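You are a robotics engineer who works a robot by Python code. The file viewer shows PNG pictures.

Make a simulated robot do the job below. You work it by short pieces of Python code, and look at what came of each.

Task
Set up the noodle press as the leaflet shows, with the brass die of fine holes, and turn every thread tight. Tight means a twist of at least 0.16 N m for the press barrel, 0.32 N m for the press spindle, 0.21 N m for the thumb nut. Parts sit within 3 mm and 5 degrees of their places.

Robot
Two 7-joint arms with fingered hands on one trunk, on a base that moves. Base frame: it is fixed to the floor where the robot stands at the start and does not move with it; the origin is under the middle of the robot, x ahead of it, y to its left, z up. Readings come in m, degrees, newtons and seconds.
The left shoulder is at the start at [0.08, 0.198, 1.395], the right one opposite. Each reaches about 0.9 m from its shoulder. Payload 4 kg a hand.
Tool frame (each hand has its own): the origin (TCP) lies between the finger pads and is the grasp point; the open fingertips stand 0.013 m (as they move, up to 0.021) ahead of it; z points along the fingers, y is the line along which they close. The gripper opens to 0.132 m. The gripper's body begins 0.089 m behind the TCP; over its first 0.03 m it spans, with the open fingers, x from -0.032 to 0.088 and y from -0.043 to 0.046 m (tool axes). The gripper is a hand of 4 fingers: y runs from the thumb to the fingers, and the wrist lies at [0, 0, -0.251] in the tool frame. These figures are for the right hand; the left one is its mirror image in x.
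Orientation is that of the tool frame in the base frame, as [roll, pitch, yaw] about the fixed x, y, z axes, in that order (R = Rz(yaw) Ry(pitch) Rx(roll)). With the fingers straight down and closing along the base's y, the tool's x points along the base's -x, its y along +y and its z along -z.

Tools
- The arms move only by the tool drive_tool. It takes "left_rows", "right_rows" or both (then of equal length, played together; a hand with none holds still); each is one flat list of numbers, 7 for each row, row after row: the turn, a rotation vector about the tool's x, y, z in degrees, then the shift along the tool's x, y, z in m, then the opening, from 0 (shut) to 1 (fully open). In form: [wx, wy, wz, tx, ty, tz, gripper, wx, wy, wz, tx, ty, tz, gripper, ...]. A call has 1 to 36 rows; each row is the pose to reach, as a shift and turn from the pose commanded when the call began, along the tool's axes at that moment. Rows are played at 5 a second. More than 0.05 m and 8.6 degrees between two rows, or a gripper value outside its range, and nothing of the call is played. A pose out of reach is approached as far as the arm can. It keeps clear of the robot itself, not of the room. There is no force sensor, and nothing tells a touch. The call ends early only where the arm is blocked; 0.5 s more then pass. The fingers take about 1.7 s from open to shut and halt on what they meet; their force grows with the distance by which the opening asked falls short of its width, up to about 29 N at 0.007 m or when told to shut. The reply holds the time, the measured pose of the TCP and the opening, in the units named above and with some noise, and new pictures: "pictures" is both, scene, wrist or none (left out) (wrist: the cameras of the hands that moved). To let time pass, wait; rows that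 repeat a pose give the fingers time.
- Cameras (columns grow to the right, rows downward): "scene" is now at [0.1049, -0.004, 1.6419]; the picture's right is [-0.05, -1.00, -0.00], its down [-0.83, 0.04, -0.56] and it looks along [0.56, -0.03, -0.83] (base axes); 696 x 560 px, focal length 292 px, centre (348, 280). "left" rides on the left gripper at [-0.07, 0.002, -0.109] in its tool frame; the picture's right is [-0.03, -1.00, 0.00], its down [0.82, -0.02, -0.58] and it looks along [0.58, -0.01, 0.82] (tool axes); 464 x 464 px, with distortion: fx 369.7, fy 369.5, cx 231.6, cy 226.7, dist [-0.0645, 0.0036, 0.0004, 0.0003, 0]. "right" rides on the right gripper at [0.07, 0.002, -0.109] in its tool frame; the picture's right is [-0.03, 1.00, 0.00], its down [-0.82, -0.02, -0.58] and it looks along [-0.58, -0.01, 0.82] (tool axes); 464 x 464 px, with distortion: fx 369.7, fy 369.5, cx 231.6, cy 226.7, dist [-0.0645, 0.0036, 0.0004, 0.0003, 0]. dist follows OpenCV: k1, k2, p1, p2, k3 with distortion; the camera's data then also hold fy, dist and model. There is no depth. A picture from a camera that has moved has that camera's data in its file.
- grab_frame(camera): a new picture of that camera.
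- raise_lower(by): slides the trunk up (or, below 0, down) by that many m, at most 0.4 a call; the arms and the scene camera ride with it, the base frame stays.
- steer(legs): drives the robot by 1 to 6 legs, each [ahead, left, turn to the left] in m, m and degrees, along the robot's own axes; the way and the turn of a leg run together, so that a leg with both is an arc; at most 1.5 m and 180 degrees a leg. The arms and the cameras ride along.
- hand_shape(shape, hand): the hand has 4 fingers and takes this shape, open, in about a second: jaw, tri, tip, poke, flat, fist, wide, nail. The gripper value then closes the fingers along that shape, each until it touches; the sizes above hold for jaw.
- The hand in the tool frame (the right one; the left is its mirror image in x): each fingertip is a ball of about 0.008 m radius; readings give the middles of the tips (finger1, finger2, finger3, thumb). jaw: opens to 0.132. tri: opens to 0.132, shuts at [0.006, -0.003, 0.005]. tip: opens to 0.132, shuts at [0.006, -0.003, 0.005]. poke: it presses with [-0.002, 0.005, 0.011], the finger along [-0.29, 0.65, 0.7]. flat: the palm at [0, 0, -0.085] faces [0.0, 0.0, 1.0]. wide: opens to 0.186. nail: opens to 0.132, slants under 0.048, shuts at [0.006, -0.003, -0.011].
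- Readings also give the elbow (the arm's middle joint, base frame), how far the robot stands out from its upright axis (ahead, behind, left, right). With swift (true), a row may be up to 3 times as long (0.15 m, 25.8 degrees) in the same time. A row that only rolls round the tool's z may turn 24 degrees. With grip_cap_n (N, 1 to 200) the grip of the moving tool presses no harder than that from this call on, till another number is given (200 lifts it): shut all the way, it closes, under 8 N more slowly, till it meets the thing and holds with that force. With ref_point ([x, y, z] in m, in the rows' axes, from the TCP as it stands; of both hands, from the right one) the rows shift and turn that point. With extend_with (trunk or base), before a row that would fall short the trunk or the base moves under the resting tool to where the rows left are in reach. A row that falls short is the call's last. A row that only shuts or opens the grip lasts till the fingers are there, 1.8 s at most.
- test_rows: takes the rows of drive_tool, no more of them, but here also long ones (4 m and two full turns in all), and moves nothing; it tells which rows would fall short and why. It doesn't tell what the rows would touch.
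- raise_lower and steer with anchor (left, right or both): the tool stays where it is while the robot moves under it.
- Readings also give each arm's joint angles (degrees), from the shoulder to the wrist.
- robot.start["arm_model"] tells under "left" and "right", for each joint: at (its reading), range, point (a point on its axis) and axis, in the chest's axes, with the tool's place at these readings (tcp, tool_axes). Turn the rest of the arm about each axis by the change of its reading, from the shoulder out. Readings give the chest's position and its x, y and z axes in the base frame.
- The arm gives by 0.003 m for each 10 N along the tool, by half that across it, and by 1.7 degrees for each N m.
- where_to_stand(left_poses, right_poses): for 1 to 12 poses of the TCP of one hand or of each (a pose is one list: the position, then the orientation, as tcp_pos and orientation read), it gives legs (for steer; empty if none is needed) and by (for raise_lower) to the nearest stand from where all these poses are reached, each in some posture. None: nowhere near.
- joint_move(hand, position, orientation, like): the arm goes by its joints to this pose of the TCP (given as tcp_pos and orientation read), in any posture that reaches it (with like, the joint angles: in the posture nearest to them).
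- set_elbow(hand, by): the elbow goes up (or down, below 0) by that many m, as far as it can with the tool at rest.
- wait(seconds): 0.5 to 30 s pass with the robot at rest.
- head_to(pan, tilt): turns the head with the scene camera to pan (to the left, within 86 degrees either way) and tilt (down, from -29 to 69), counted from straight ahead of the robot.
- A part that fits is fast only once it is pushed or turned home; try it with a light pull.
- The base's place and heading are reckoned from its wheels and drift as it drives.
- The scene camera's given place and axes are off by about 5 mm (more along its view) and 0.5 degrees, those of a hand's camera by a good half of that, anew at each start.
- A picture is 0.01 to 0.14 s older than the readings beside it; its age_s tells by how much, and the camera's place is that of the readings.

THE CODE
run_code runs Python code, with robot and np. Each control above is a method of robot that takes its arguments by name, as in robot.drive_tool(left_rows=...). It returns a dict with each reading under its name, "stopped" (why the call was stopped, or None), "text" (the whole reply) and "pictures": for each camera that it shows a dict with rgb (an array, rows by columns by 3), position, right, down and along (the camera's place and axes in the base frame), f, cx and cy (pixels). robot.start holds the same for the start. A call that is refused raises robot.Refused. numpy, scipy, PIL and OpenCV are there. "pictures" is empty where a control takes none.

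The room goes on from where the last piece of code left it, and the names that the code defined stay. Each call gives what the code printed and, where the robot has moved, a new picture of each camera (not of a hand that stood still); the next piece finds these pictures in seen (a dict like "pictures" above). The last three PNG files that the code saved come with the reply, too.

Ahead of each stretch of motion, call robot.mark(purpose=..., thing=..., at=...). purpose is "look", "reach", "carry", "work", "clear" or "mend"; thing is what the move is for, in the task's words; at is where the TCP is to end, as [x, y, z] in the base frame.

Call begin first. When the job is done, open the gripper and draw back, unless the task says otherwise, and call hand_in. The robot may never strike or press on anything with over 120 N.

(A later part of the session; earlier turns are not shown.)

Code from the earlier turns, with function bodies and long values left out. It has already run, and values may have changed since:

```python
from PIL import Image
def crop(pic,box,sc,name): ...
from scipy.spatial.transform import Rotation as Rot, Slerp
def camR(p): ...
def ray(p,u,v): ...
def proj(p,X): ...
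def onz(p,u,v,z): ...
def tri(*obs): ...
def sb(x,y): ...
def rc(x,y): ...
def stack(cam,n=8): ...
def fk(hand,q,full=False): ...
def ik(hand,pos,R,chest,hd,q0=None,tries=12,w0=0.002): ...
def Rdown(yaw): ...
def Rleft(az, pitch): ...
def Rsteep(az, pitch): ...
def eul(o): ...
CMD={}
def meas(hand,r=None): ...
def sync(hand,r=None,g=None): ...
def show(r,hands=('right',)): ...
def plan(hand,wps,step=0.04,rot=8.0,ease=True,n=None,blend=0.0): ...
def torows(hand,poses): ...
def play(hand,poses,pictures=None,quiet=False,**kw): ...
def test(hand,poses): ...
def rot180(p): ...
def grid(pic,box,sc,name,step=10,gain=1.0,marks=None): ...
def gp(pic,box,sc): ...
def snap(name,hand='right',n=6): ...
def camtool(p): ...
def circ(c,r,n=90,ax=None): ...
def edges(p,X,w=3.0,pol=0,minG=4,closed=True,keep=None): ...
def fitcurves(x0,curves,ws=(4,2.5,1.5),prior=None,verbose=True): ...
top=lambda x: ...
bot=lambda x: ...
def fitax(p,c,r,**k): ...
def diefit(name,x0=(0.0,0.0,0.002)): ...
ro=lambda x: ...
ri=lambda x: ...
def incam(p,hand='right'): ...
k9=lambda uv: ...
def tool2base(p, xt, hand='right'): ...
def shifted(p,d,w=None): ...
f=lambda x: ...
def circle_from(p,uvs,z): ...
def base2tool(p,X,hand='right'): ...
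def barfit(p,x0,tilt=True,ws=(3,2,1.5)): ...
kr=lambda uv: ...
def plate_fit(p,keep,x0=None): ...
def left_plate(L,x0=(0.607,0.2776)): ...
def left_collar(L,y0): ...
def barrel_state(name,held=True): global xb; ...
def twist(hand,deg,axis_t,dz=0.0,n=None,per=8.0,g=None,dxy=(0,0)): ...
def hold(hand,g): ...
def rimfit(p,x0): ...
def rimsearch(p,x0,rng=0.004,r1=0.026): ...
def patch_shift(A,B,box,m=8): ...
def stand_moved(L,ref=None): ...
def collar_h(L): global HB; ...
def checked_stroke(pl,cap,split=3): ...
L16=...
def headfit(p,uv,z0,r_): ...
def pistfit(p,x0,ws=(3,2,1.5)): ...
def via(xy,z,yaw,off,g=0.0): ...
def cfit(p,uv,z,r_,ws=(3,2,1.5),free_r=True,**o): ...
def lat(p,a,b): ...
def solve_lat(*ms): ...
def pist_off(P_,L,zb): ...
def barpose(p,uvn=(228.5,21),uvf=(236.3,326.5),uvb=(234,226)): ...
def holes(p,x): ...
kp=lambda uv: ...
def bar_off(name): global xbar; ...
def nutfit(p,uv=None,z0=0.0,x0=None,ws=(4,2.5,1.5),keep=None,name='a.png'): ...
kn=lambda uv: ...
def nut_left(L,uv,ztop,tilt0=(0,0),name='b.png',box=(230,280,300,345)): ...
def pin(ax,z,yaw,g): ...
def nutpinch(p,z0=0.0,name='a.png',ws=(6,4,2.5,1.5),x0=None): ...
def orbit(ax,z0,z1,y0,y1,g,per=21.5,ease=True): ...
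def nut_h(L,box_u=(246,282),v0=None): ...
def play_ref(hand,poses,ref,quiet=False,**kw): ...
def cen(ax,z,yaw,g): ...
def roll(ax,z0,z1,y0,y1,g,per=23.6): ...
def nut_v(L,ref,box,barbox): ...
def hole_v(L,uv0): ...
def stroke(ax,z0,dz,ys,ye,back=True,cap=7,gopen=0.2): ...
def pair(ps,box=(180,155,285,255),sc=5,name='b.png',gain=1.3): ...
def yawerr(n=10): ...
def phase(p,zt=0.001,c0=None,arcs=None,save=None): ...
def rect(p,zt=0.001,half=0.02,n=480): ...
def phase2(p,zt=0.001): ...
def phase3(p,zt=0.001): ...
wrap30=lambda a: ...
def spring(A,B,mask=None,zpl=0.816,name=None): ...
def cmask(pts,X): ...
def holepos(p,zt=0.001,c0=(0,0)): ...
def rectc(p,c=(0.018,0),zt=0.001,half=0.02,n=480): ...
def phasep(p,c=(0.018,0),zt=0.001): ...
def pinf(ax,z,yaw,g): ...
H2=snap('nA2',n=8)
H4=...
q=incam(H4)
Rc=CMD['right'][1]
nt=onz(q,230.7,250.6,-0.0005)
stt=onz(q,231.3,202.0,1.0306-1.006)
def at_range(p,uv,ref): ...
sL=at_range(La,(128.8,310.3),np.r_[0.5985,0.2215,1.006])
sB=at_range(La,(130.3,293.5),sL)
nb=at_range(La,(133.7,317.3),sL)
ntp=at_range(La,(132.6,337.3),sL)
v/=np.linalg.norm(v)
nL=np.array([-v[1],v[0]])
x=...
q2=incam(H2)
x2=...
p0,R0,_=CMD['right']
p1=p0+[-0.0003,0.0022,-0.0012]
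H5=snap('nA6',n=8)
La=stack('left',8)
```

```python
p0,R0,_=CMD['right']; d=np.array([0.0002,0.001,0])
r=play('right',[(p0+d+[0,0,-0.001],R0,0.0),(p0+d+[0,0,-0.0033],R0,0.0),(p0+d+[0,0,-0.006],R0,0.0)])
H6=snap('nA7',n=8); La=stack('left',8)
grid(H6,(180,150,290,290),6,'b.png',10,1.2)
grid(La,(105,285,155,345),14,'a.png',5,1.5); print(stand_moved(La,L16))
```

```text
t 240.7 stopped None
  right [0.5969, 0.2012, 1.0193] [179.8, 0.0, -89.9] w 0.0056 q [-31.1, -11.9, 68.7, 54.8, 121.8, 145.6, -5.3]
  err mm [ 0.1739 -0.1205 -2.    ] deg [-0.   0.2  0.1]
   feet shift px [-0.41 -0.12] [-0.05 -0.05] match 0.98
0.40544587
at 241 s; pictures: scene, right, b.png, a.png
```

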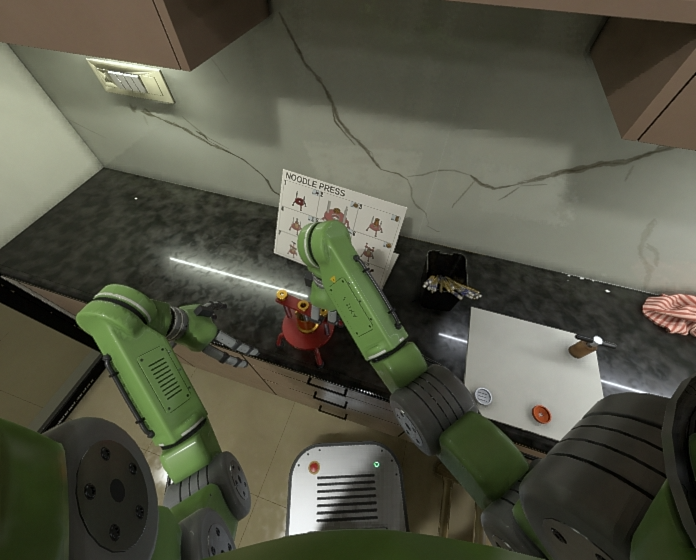

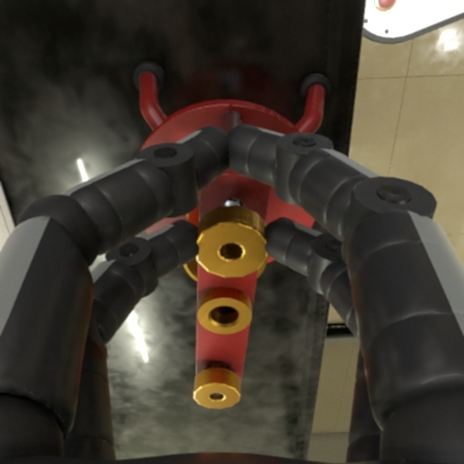

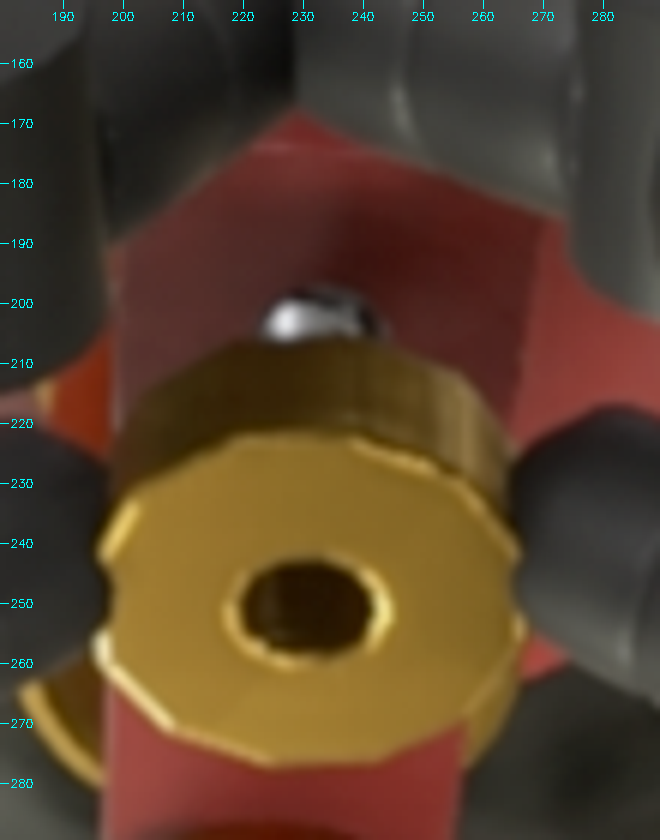

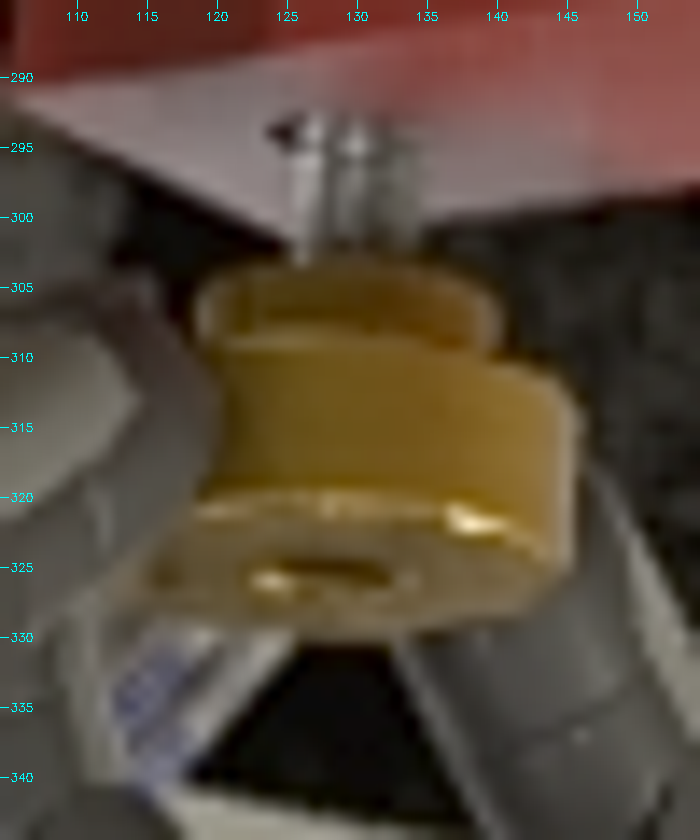

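```python
p0,R0,_=CMD['right']
r=play('right',[(p0+[0,0,-0.003],R0,0.0),(p0+[0,0,-0.0058],R0,0.0)])
H7=snap('nA8',n=8); La=stack('left',8)
grid(H7,(180,150,290,290),6,'b.png',10,1.2)
grid(La,(105,285,155,345),14,'a.png',5,1.5); print(stand_moved(La,L16))
print(robot.start['arm_model']['right']['joints'][6] if 'joints' in robot.start['arm_model']['right'] else robot.start['arm_model']['right'])
print([l for l in r['text'].split('\n') if 'allow' in l])
```

```text
t 241.3 stopped None
  right [0.5968, 0.2, 1.0141] [179.8, 0.0, -89.9] w 0.0056 q [-31.0, -11.8, 67.5, 55.5, 122.6, 144.6, -4.6]
  err mm [ 0.0739 -1.3205 -1.4   ] deg [-0.   0.2  0.1]
   feet shift px [-0.36 -0.06] [-0.03 -0.16] match 0.98
0.35835946
{'at': [22.41, -41.66, 67.44, 90.8, 110.86, 158.44, -1.55], 'range': [[-107.0, 107.0], [-66.0, 124.0], [-26.0, 95.0], [2.0, 147.0], [-164.0, 164.0], [-164.0, 164.0], [-172.0, 172.0]], 'point': [[0.0784, -0.1969, 0.1004], [0.0785, -0.197, 0.0003], [-0.0245, -0.1545, -0.1253], [0.0731, -0.1947, -0.2607], [0.1688, -0.2341, -0.2491], [0.3402, -0.3048, -0.156], [0.3403, -0.3049, -0.226]], 'axis': [[0.0011, -0.0004, -1.0], [-0.3812, -0.9245, 0.0], [-0.3812, -0.9245, 0.0], [-0.3812, -0.9245, 0.0], [0.8263, -0.3407, 0.4486], [0.8664, -0.0237, -0.4988], [0.0016, -0.0004, -1.0]], 'slides': [False, False, False, False, False, False, False], 'tcp': [0.3406, -0.3049, -0.4074], 'tool_axes': [[-1.0, 0.0001, -0.0015], [0.0001, 1.0, -0.0004], [0.0016, -0.0004, -1.0]]}
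["right joints allow a turn about the tool's z of: [190.0, -180.0]"]
at 241 s; pictures: scene, right, b.png, a.png
```

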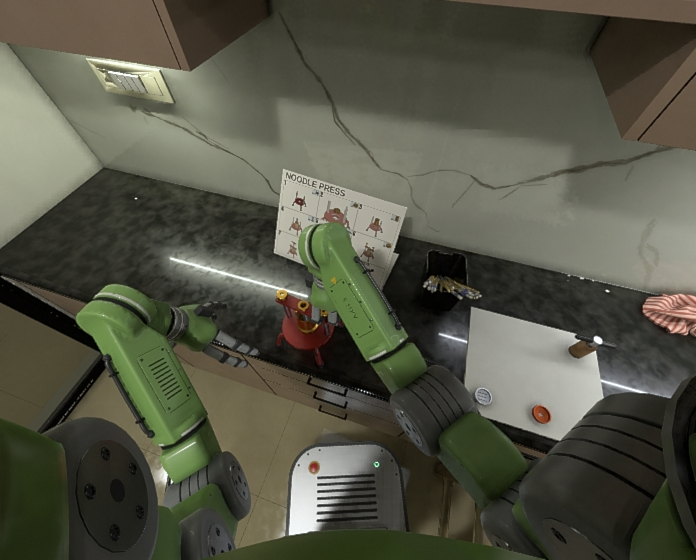

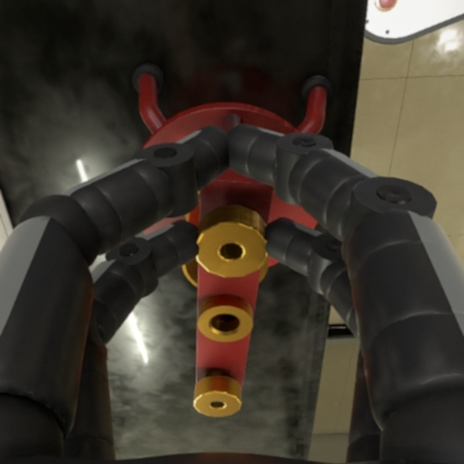

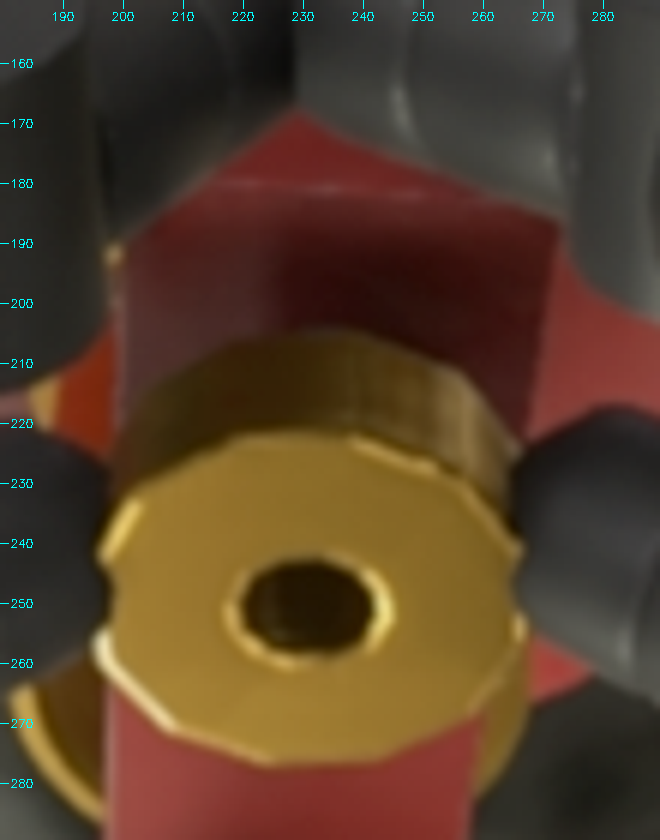

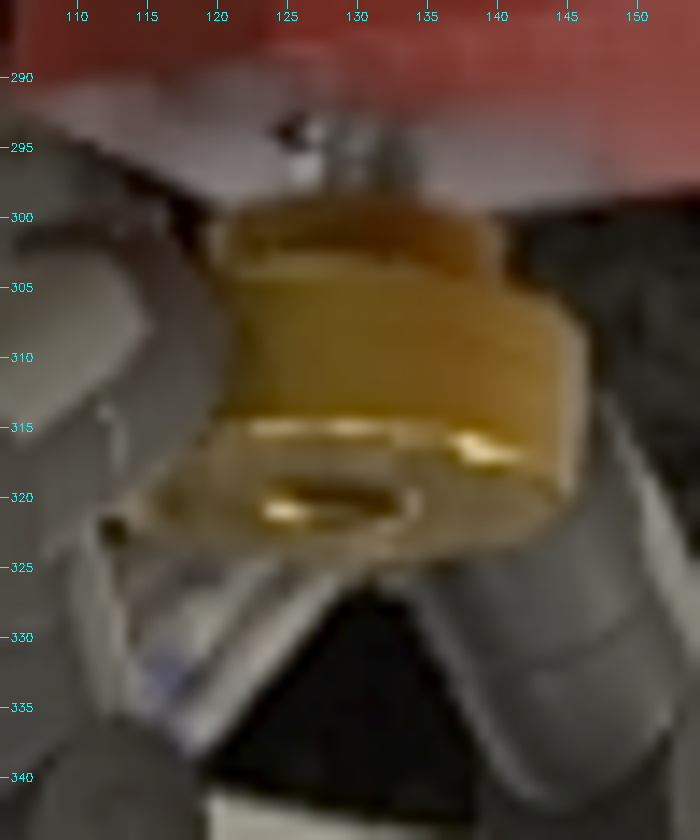

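```python
p0,R0,_=CMD['right']; axR=(p0+R0@np.array([-0.0186,0,0]))[:2]; zr=p0[2]; print(axR,zr)
def pf(ax,z,yaw,g):
    R=Rdown(yaw); return (np.r_[ax[:2],z]+R@np.array([0.0186,0,0]),R,g)
axR2=axR+[0.0,0.0004]
n=18; ps=[]
for i in range(1,n+1):
    t=i/n; ps.append(pf(axR+(axR2-axR)*t,zr-0.0011*min(1,i/2)-0.0006*t,270-150*t,0.0))
test('right',ps)
robot.mark(purpose='work',thing='thumb nut (start the thread)',at=[float(v) for v in ps[-1][0]])
r=play('right',ps); zr=ps[-1][0][2]
H8=snap('nA9',n=6); La=stack('left',8)
grid(H8,(160,150,300,300),6,'b.png',10,1.2)
grid(La,(105,285,155,345),14,'a.png',5,1.5); print(stand_moved(La,L16),np.round(r['right_fingertips'],4).tolist())
```

```text
[0.5967 0.2199] 1.0154999999999998
18 every row is in reach
right fingertips at the last pose, as now bent (base frame): [[0.583, 0.254, 1.008], [0.613, 0.23, 1.008], [0.58, 0.21, 1.008], [0.574, 0.249, 1.008]]
t 245.3 stopped None
  right [0.5861, 0.2378, 1.0142] [-179.7, 0.0, 120.1] w 0.0057 q [-34.7, 7.1, 35.6, 75.5, 104.9, 165.0, 131.4]
  err mm [-1.3261  1.3714  0.4   ] deg [-0.15  0.26  0.1 ]
   feet shift px [-1.1  1. ] [-0.38  0.15] match 0.97
1.0976193 [[0.0177, 0.0053, 0.0049], [-0.0177, 0.0199, 0.0039], [-0.0179, -0.0184, 0.0047], [0.0185, -0.0052, 0.0041]]
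at 245 s; pictures: scene, right, b.png, a.png
```

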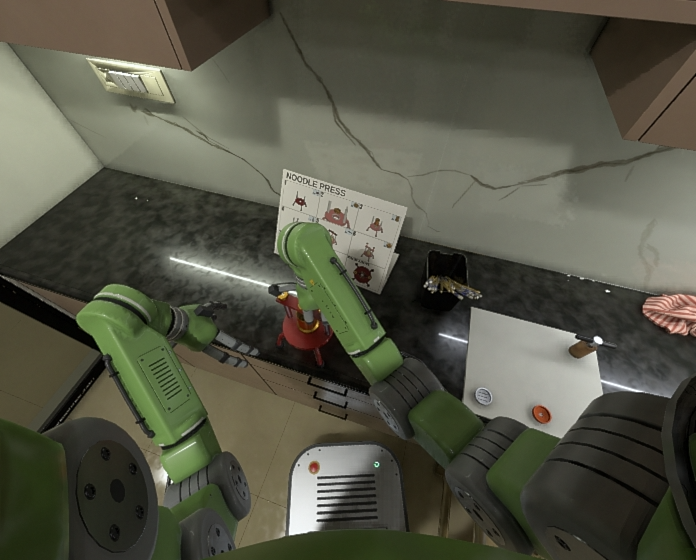

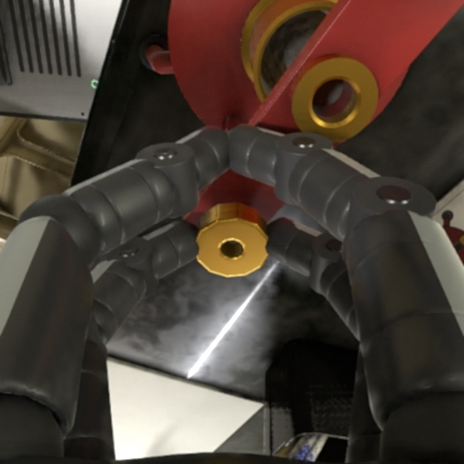

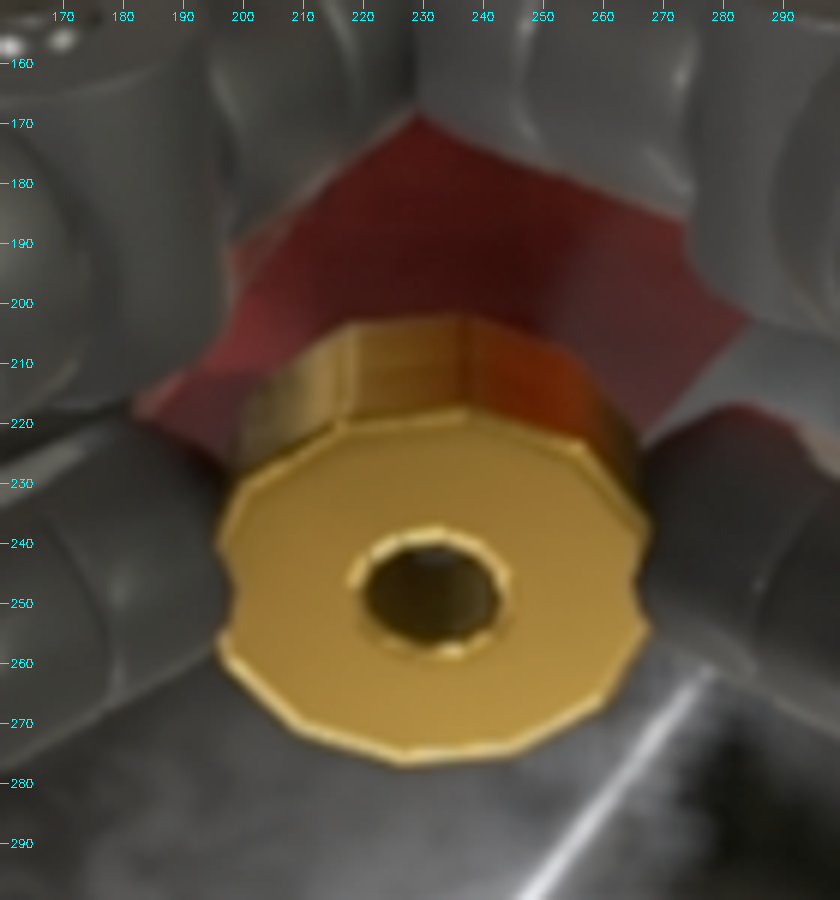

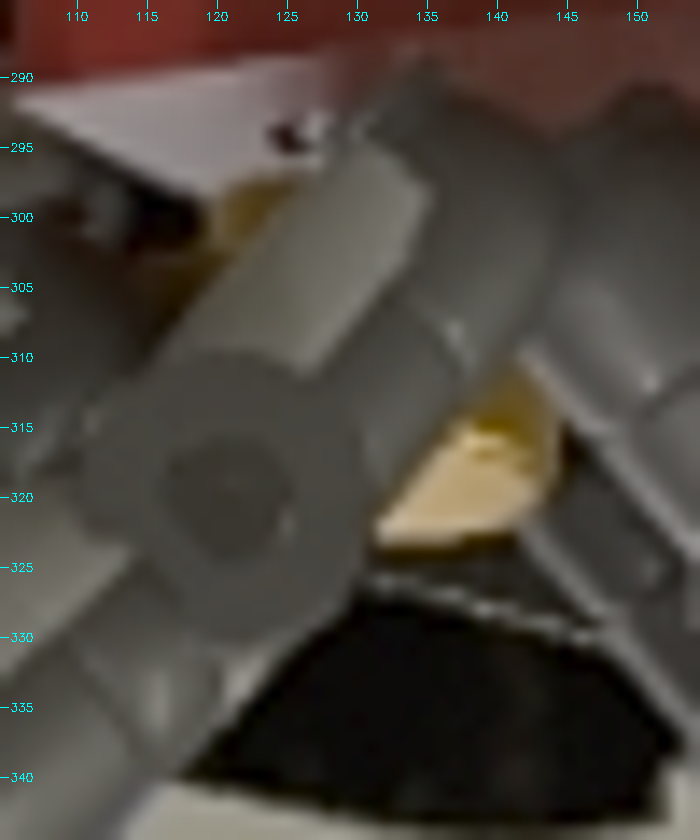

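```python
zc=1.0136; axR=np.array([0.5969,0.2200])
pA=CMD['right'][0]
ps=hold('right',0.24)+[((pA+np.r_[axR,zc])/2,Rdown(128),0.24),cen(axR,zc,136,0.22)]+roll(axR,zc,zc,136,420,0.2)
test('right',ps)
robot.mark(purpose='work',thing='thumb nut (wind back for next turn)',at=[float(axR[0]),float(axR[1]),zc])
r=play('right',ps)
Ra=snap('nA10',n=6); La=stack('left',8); print(np.round(holepos(Ra,zt=-0.001)*1000,2),phase2(Ra))
grid(Ra,(170,140,300,270),6,'b.png',10,1.2)
grid(La,(100,280,160,340),13,'a.png',5,1.5); print(stand_moved(La,L16))
```

```text
16 every row is in reach
right fingertips at the last pose, as now bent (base frame): [[0.611, 0.232, 1.008], [0.605, 0.194, 1.009], [0.572, 0.213, 1.008], [0.602, 0.237, 1.008]]
t 249.6 stopped None
  right [0.5953, 0.2183, 1.0119] [179.9, 0.5, 60.1] w 0.0254 q [-32.6, -12.9, 84.4, 30.7, 133.8, 128.5, -141.7]
  err mm [-1.6 -1.7 -1.7] deg [-0.48  0.16  0.1 ]
[ 1.52 -0.15] (np.float64(-4.845179916890163), np.float64(0.3628049042359466))
   feet shift px [-0.34 -0.01] [-0.01 -0.18] match 0.98
0.3353604
at 250 s; pictures: scene, right, b.png, a.png
```

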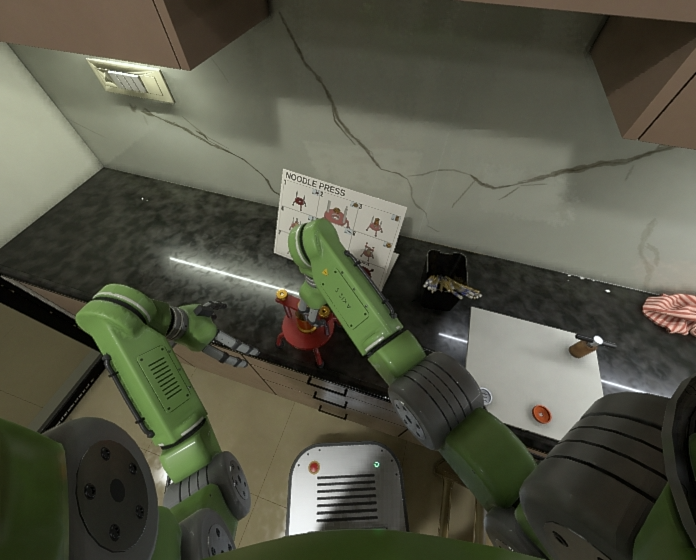

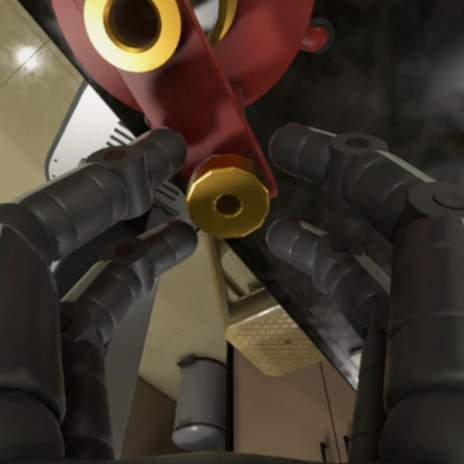

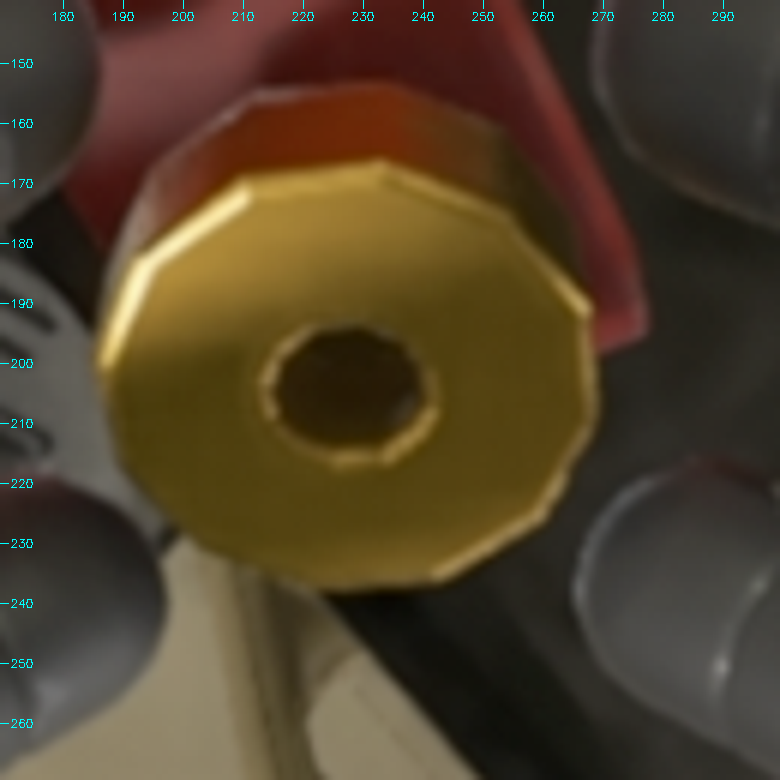

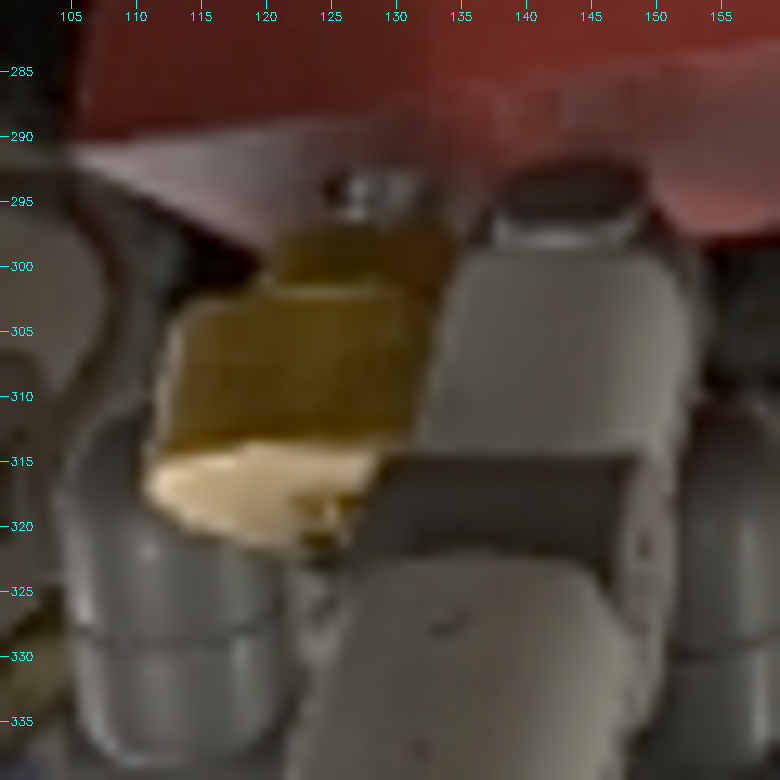

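```python
axR=axR+[-0.0003,0.0008]; P0=Ra; LaP=La
test('right',roll(axR,zc,zc,420,102,0.005)+roll(axR,zc,zc,102,436,0.2))
def stroke2(ax,z0,dz,ys,ye,yb,cap=7,gopen=0.2):
    robot.mark(purpose='work',thing='thumb nut (screw down)',at=[float(ax[0]),float(ax[1]),float(z0-dz)])
    r=play('right',[cen(ax,z0,ys,0.005)]+roll(ax,z0,z0-dz,ys,ye,0.005,per=23.9),grip_cap_n=cap,quiet=True)
    p,R=meas('right',r); e1=Rot.from_matrix(R@CMD['right'][1].T).as_rotvec(degrees=True)
    print(' end of stroke: yaw err %.2f'%e1[2],'q',r['right_joint angles'],'tips',np.round(r['right_fingertips'],4).tolist(),(p-CMD['right'][0]).round(4))
    Pe=stack('right',3)
    if yb is not None:
        r=play('right',hold('right',gopen)+roll(ax,z0-dz,z0-dz,ye,yb,gopen,per=23.9))
    return Pe
Pe=stroke2(axR,zc,0.0005,420,102,436); zc-=0.0005
Ra=snap('nA11',n=6); La=stack('left',8); print(phase2(P0),phase3(Pe),phase2(Ra),stand_moved(La,L16))
Image.fromarray(np.hstack([rect(p,n=400) for p in (P0,Pe,Ra)])).save('b.png')
grid(La,(100,280,160,340),13,'a.png',5,1.5)
```

```text
29 every row is in reach
right fingertips at the last pose, as now bent (base frame): [[0.622, 0.232, 1.008], [0.613, 0.197, 1.008], [0.572, 0.207, 1.008], [0.581, 0.242, 1.007]]
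 end of stroke: yaw err -0.10 q [-32.6, 4.5, 38.1, 75.4, 104.8, 164.9, 147.4] tips [[0.0183, 0.0049, 0.0038], [-0.0179, 0.005, 0.0042], [-0.0177, -0.0024, 0.0037], [0.0195, -0.0071, 0.0029]] [ 0.0007 -0.0009 -0.002 ]
t 258.0 stopped None
  right [0.5988, 0.2193, 1.0119] [-179.9, 0.3, 76.2] w 0.0266 q [-32.6, -12.9, 86.1, 28.4, 134.6, 127.4, -157.1]
  err mm [ 2.2 -1.5 -1.2] deg [-0.27  0.17  0.2 ]
   feet shift px [-0.4   0.07] [-0.1  -0.31] match 0.97
(np.float64(-4.845179916890163), np.float64(0.3628049042359466)) (np.float64(7.318147337465564), np.float64(0.1864872898441442)) (np.float64(14.154356130342338), np.float64(0.5108326876091437)) 0.39568096
at 258 s; pictures: scene, right, b.png, a.png
```

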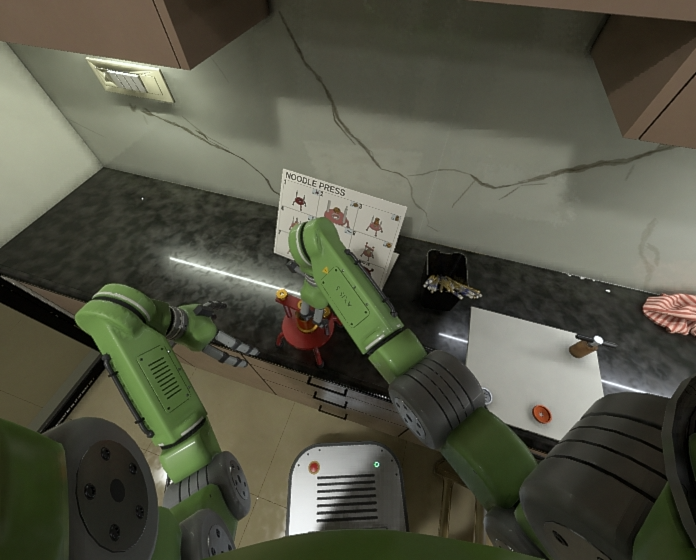

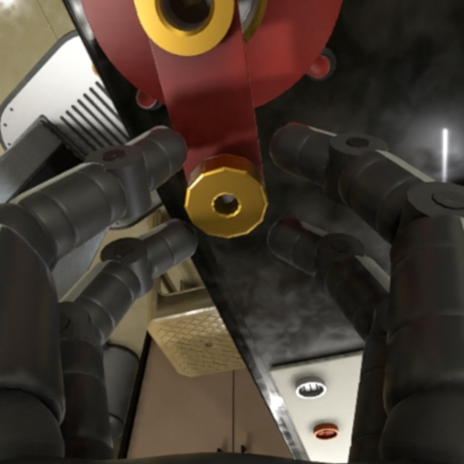

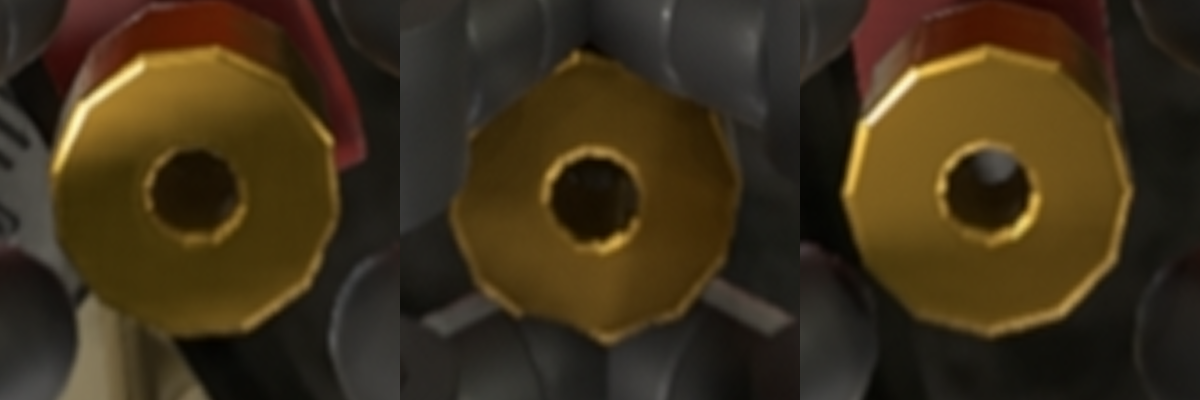

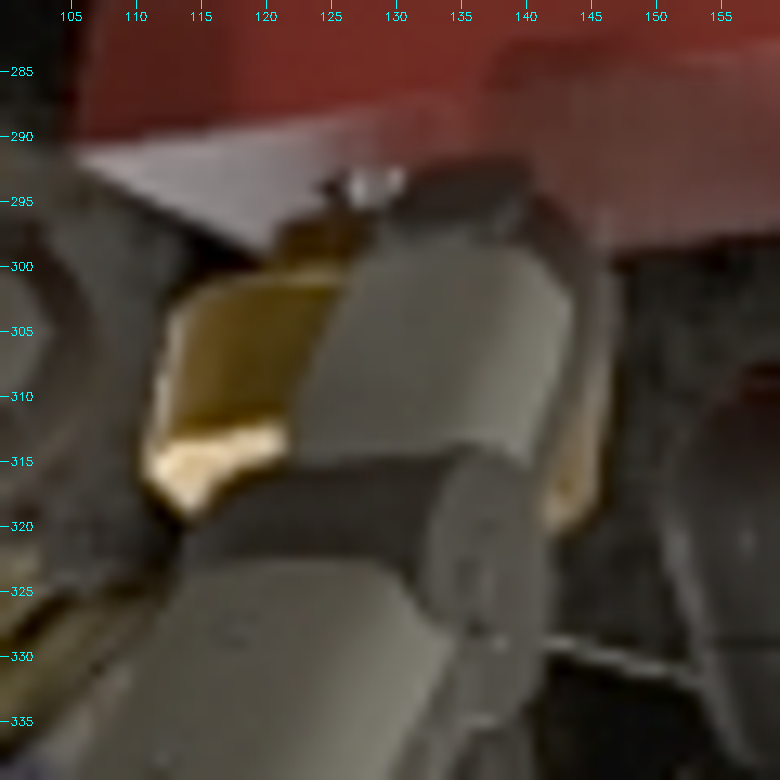

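```python
axR=axR+[-0.0007,0.0002]; ims=[]
for k in range(2):
    P0=Ra
    Pe=stroke2(axR,zc,0.0011,436,102,436); zc-=0.0011
    Ra=snap('nA12_%d'%k,n=6); La=stack('left',8); sm=stand_moved(La,L16); print(np.round([phase2(P0)[0],phase3(Pe)[0],phase2(Ra)[0]],1))
    ims.append(np.hstack([rect(p,n=360) for p in (P0,Pe,Ra)]))
    if sm>1.6: break
Image.fromarray(np.vstack(ims)).save('b.png')
grid(La,(100,280,160,340),13,'a.png',5,1.5)
```

```text
end of stroke: yaw err -0.30 q [-32.8, 4.5, 37.7, 76.0, 104.4, 165.1, 147.5] tips [[0.0185, 0.005, 0.0054], [-0.0176, 0.0062, 0.0049], [-0.0179, -0.004, 0.0055], [0.0189, -0.0078, 0.0041]] [ 0.0003 -0.0009 -0.0002]
t 267.0 stopped None
  right [0.5963, 0.2196, 1.0125] [179.9, 0.4, 76.3] w 0.0278 q [-32.8, -13.2, 85.6, 29.1, 134.5, 127.3, -156.9]
  err mm [ 0.4 -1.4  0.5] deg [-0.41 -0.    0.3 ]
   feet shift px [-0.42 -0.11] [-0.04 -0.06] match 0.98
[ 14.2 -13.4  -3.6]
 end of stroke: yaw err -0.40 q [-32.6, 5.2, 36.0, 76.9, 104.7, 165.0, 147.6] tips [[0.0178, 0.0052, 0.0039], [-0.0186, 0.0055, 0.0053], [-0.0183, -0.0055, 0.0055], [0.0193, -0.008, 0.0037]] [ 0.0017  0.0002 -0.0001]
t 275.7 stopped None
  right [0.5968, 0.2194, 1.0097] [-179.9, 0.1, 76.4] w 0.0282 q [-32.5, -13.6, 86.1, 28.2, 135.8, 125.7, -156.2]
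  err mm [ 0.9 -1.6 -1.2] deg [-0.07  0.12  0.4 ]
   feet shift px [-0.31 -0.  ] [-0.13 -0.4 ] match 0.97
[-3.6  7.8 10.7]
at 276 s; pictures: scene, right, b.png, a.png
```

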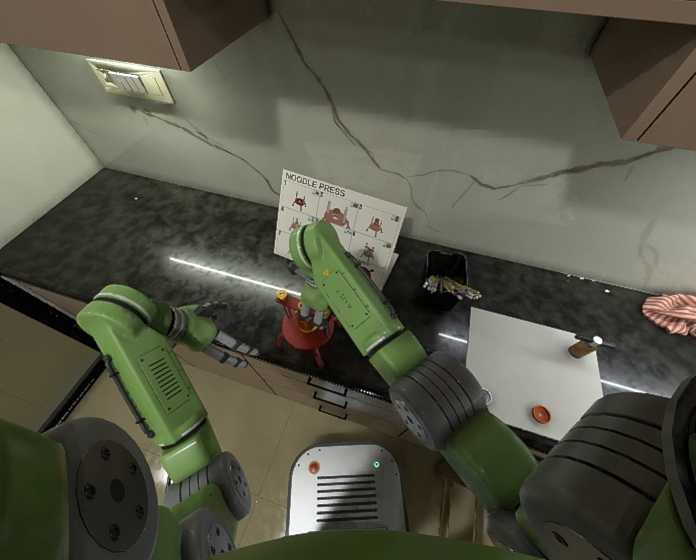

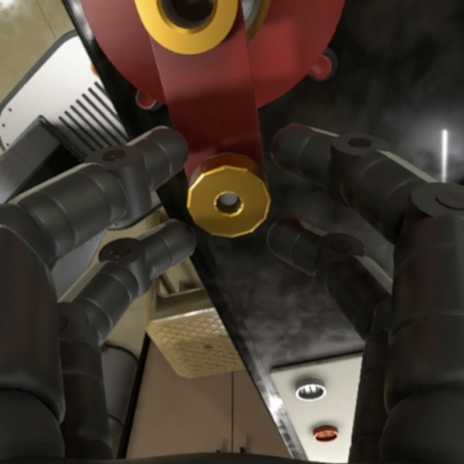

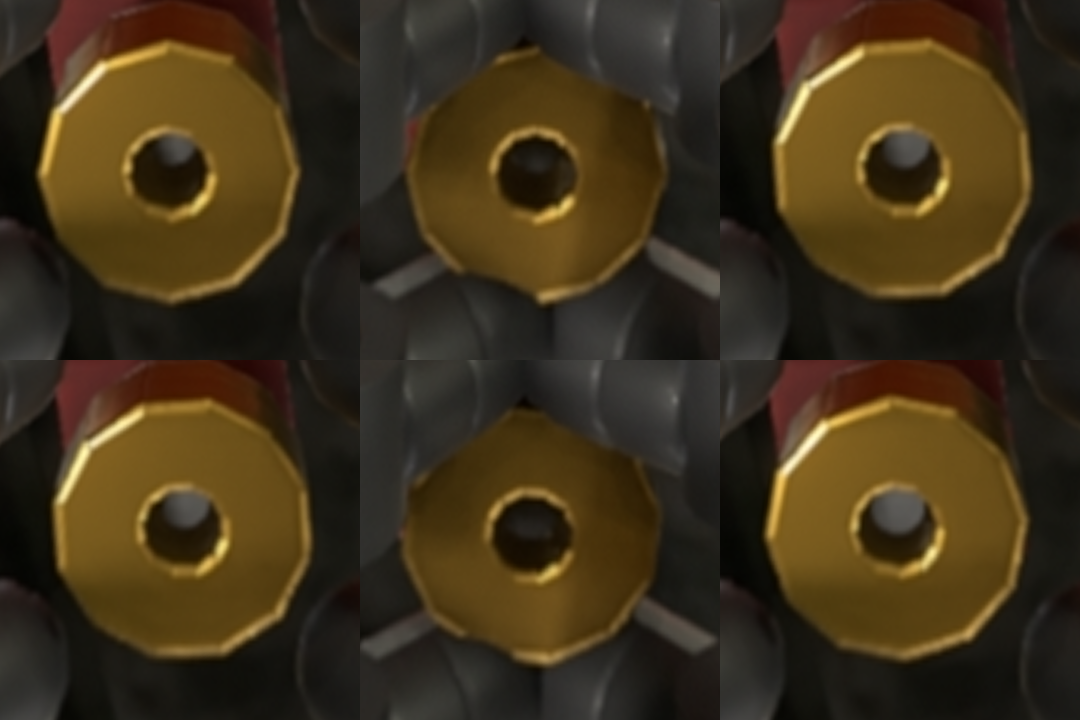

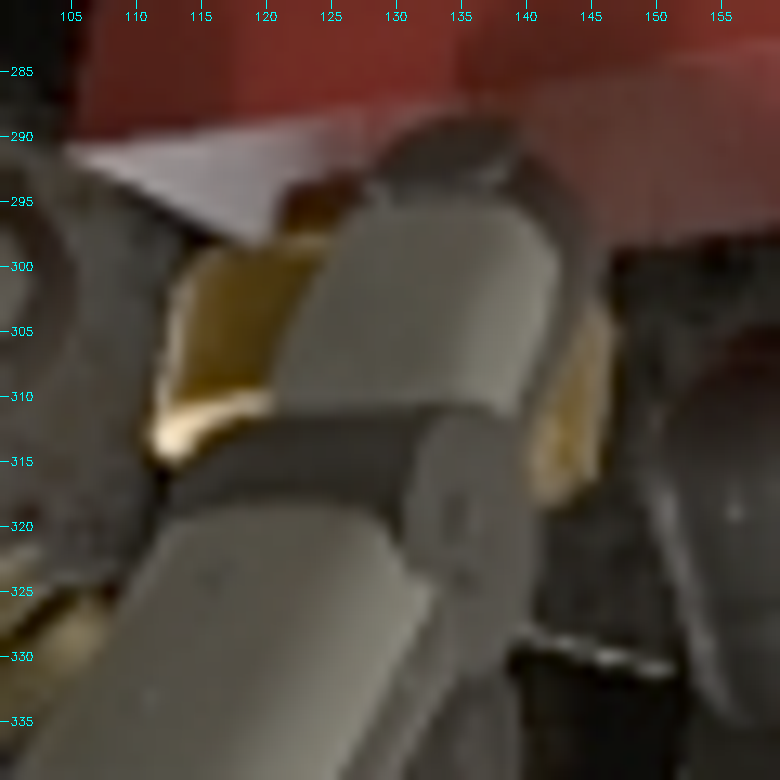

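```python
P0=Ra
Pe=stroke2(axR,zc,0.0012,436,96,None); zc-=0.0012
La=stack('left',8); sm=stand_moved(La,L16); print(np.round([phase2(P0)[0],phase3(Pe)[0]],1))
r=play('right',hold('right',0.28)); Ra=snap('nA13',n=6); print(phase2(Ra),np.round(holepos(Ra,zt=-0.001)*1000,2))
La=stack('left',8)
Image.fromarray(np.hstack([rect(p,n=400) for p in (P0,Pe,Ra)])).save('b.png')
grid(La,(100,280,160,340),13,'a.png',5,1.5)
```

```text
end of stroke: yaw err 0.10 q [-32.6, 5.5, 35.1, 77.8, 104.7, 165.0, 153.2] tips [[0.0181, 0.0058, 0.0039], [-0.0185, 0.007, 0.0055], [-0.0172, -0.0054, 0.0039], [0.0194, -0.0077, 0.0045]] [ 0.0013  0.     -0.0004]
   feet shift px [-0.67  0.96] [-0.1   0.35] match 0.97
[10.7 -9. ]
t 282.1 stopped None
  right [0.597, 0.2195, 1.0099] [-179.9, 0.1, 96.1] w 0.0381 q [-32.6, 5.4, 35.5, 77.4, 104.7, 165.1, 153.2]
  err mm [ 1.1 -1.5  0.2] deg [-0.11  0.09  0.1 ]
(np.float64(-5.488145326170721), np.float64(0.5160392586597513)) [1.7  0.14]
at 282 s; pictures: scene, right, b.png, a.png
```

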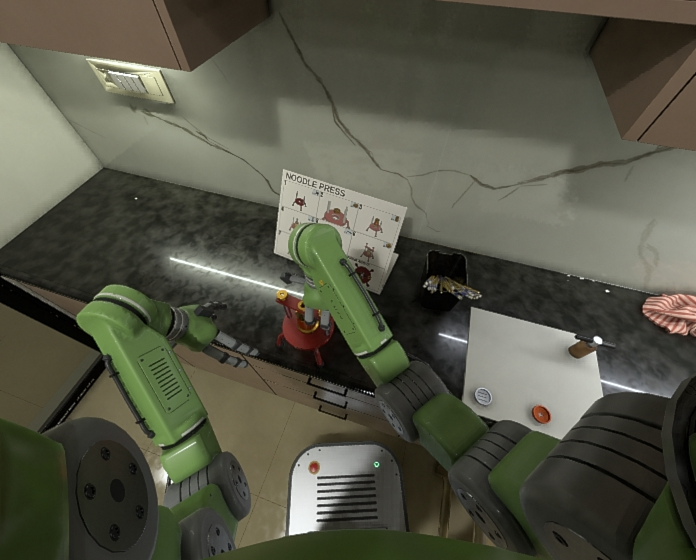

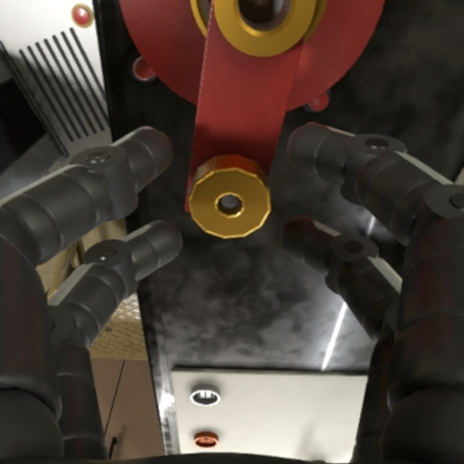

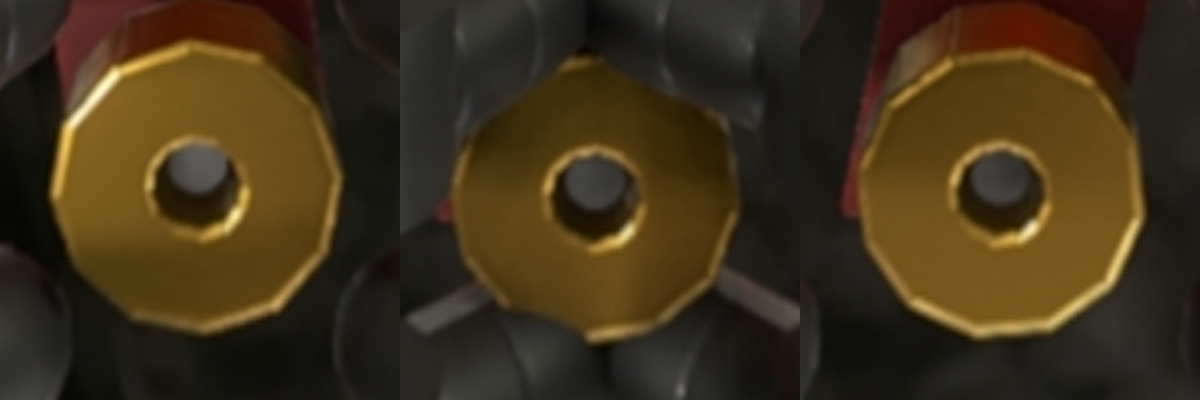

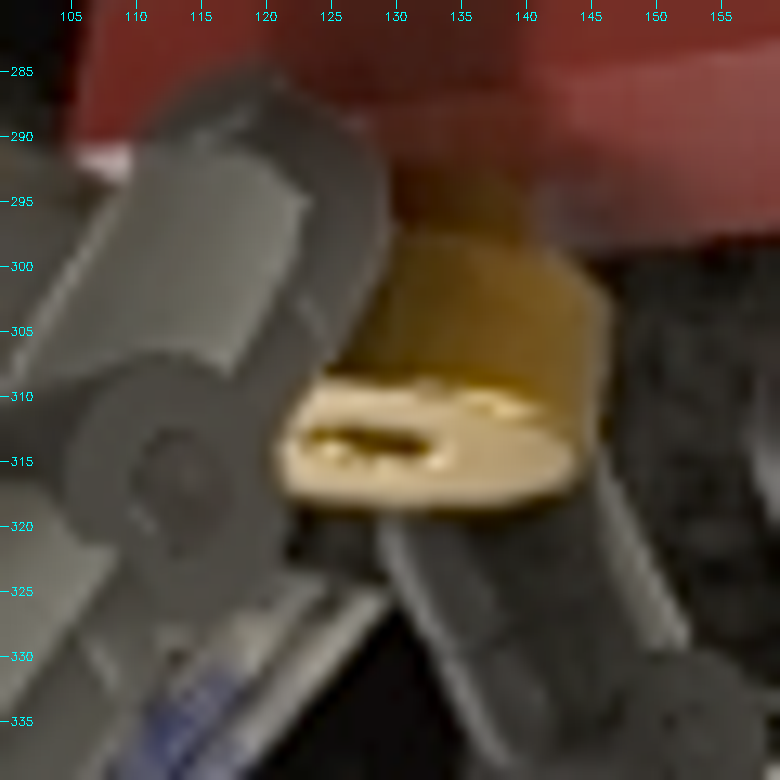

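```python
zp=1.009; Y1=191.5
ps=roll(axR,zc,zc,96,158,0.28)
n=4
for i in range(1,n+1):
    t=i/n; yw=158+(Y1-158)*t; R=Rdown(yw); ps.append((np.r_[axR[:2],zc+(zp-zc)*t]-R@np.array([0.018*min(1,t*1.15),0,0]),R,0.28))
test('right',ps+orbit(axR,zp,zp,Y1,95,0.0,per=8.45,ease=False))
robot.mark(purpose='reach',thing='thumb nut (pinch for tightening)',at=[float(v) for v in ps[-1][0]])
r=play('right',ps)
C=snap('nA14',n=8); x=holepos(C,c0=(0.018,0)); print(np.round(x*1000,2),phasep(C))
grid(C,(120,70,340,260),4,'b.png',10,1.3,proj(incam(C),circ(np.array([x[0],x[1],0.0013]),0.0139,36)))
La=stack('left',4); grid(La,(85,270,185,350),9,'a.png',10,2.0)
```

```text
19 every row is in reach
right fingertips at the last pose, as now bent (base frame): [[0.623, 0.223, 1.003], [0.625, 0.187, 1.003], [0.573, 0.182, 1.004], [0.57, 0.219, 1.003]]
t 284.2 stopped None
  right [0.6128, 0.2222, 1.0076] [-179.6, -0.2, -168.3] w 0.0381 q [-31.2, 0.9, 50.6, 61.3, 119.0, 148.7, 70.7]
  err mm [-0.7386 -2.3886 -1.4   ] deg [-0.43  0.12  0.2 ]
[17.46  0.1 ] (np.float64(-0.4824492632483591), np.float64(0.53593343836058))
at 284 s; pictures: scene, right, b.png, a.png
```

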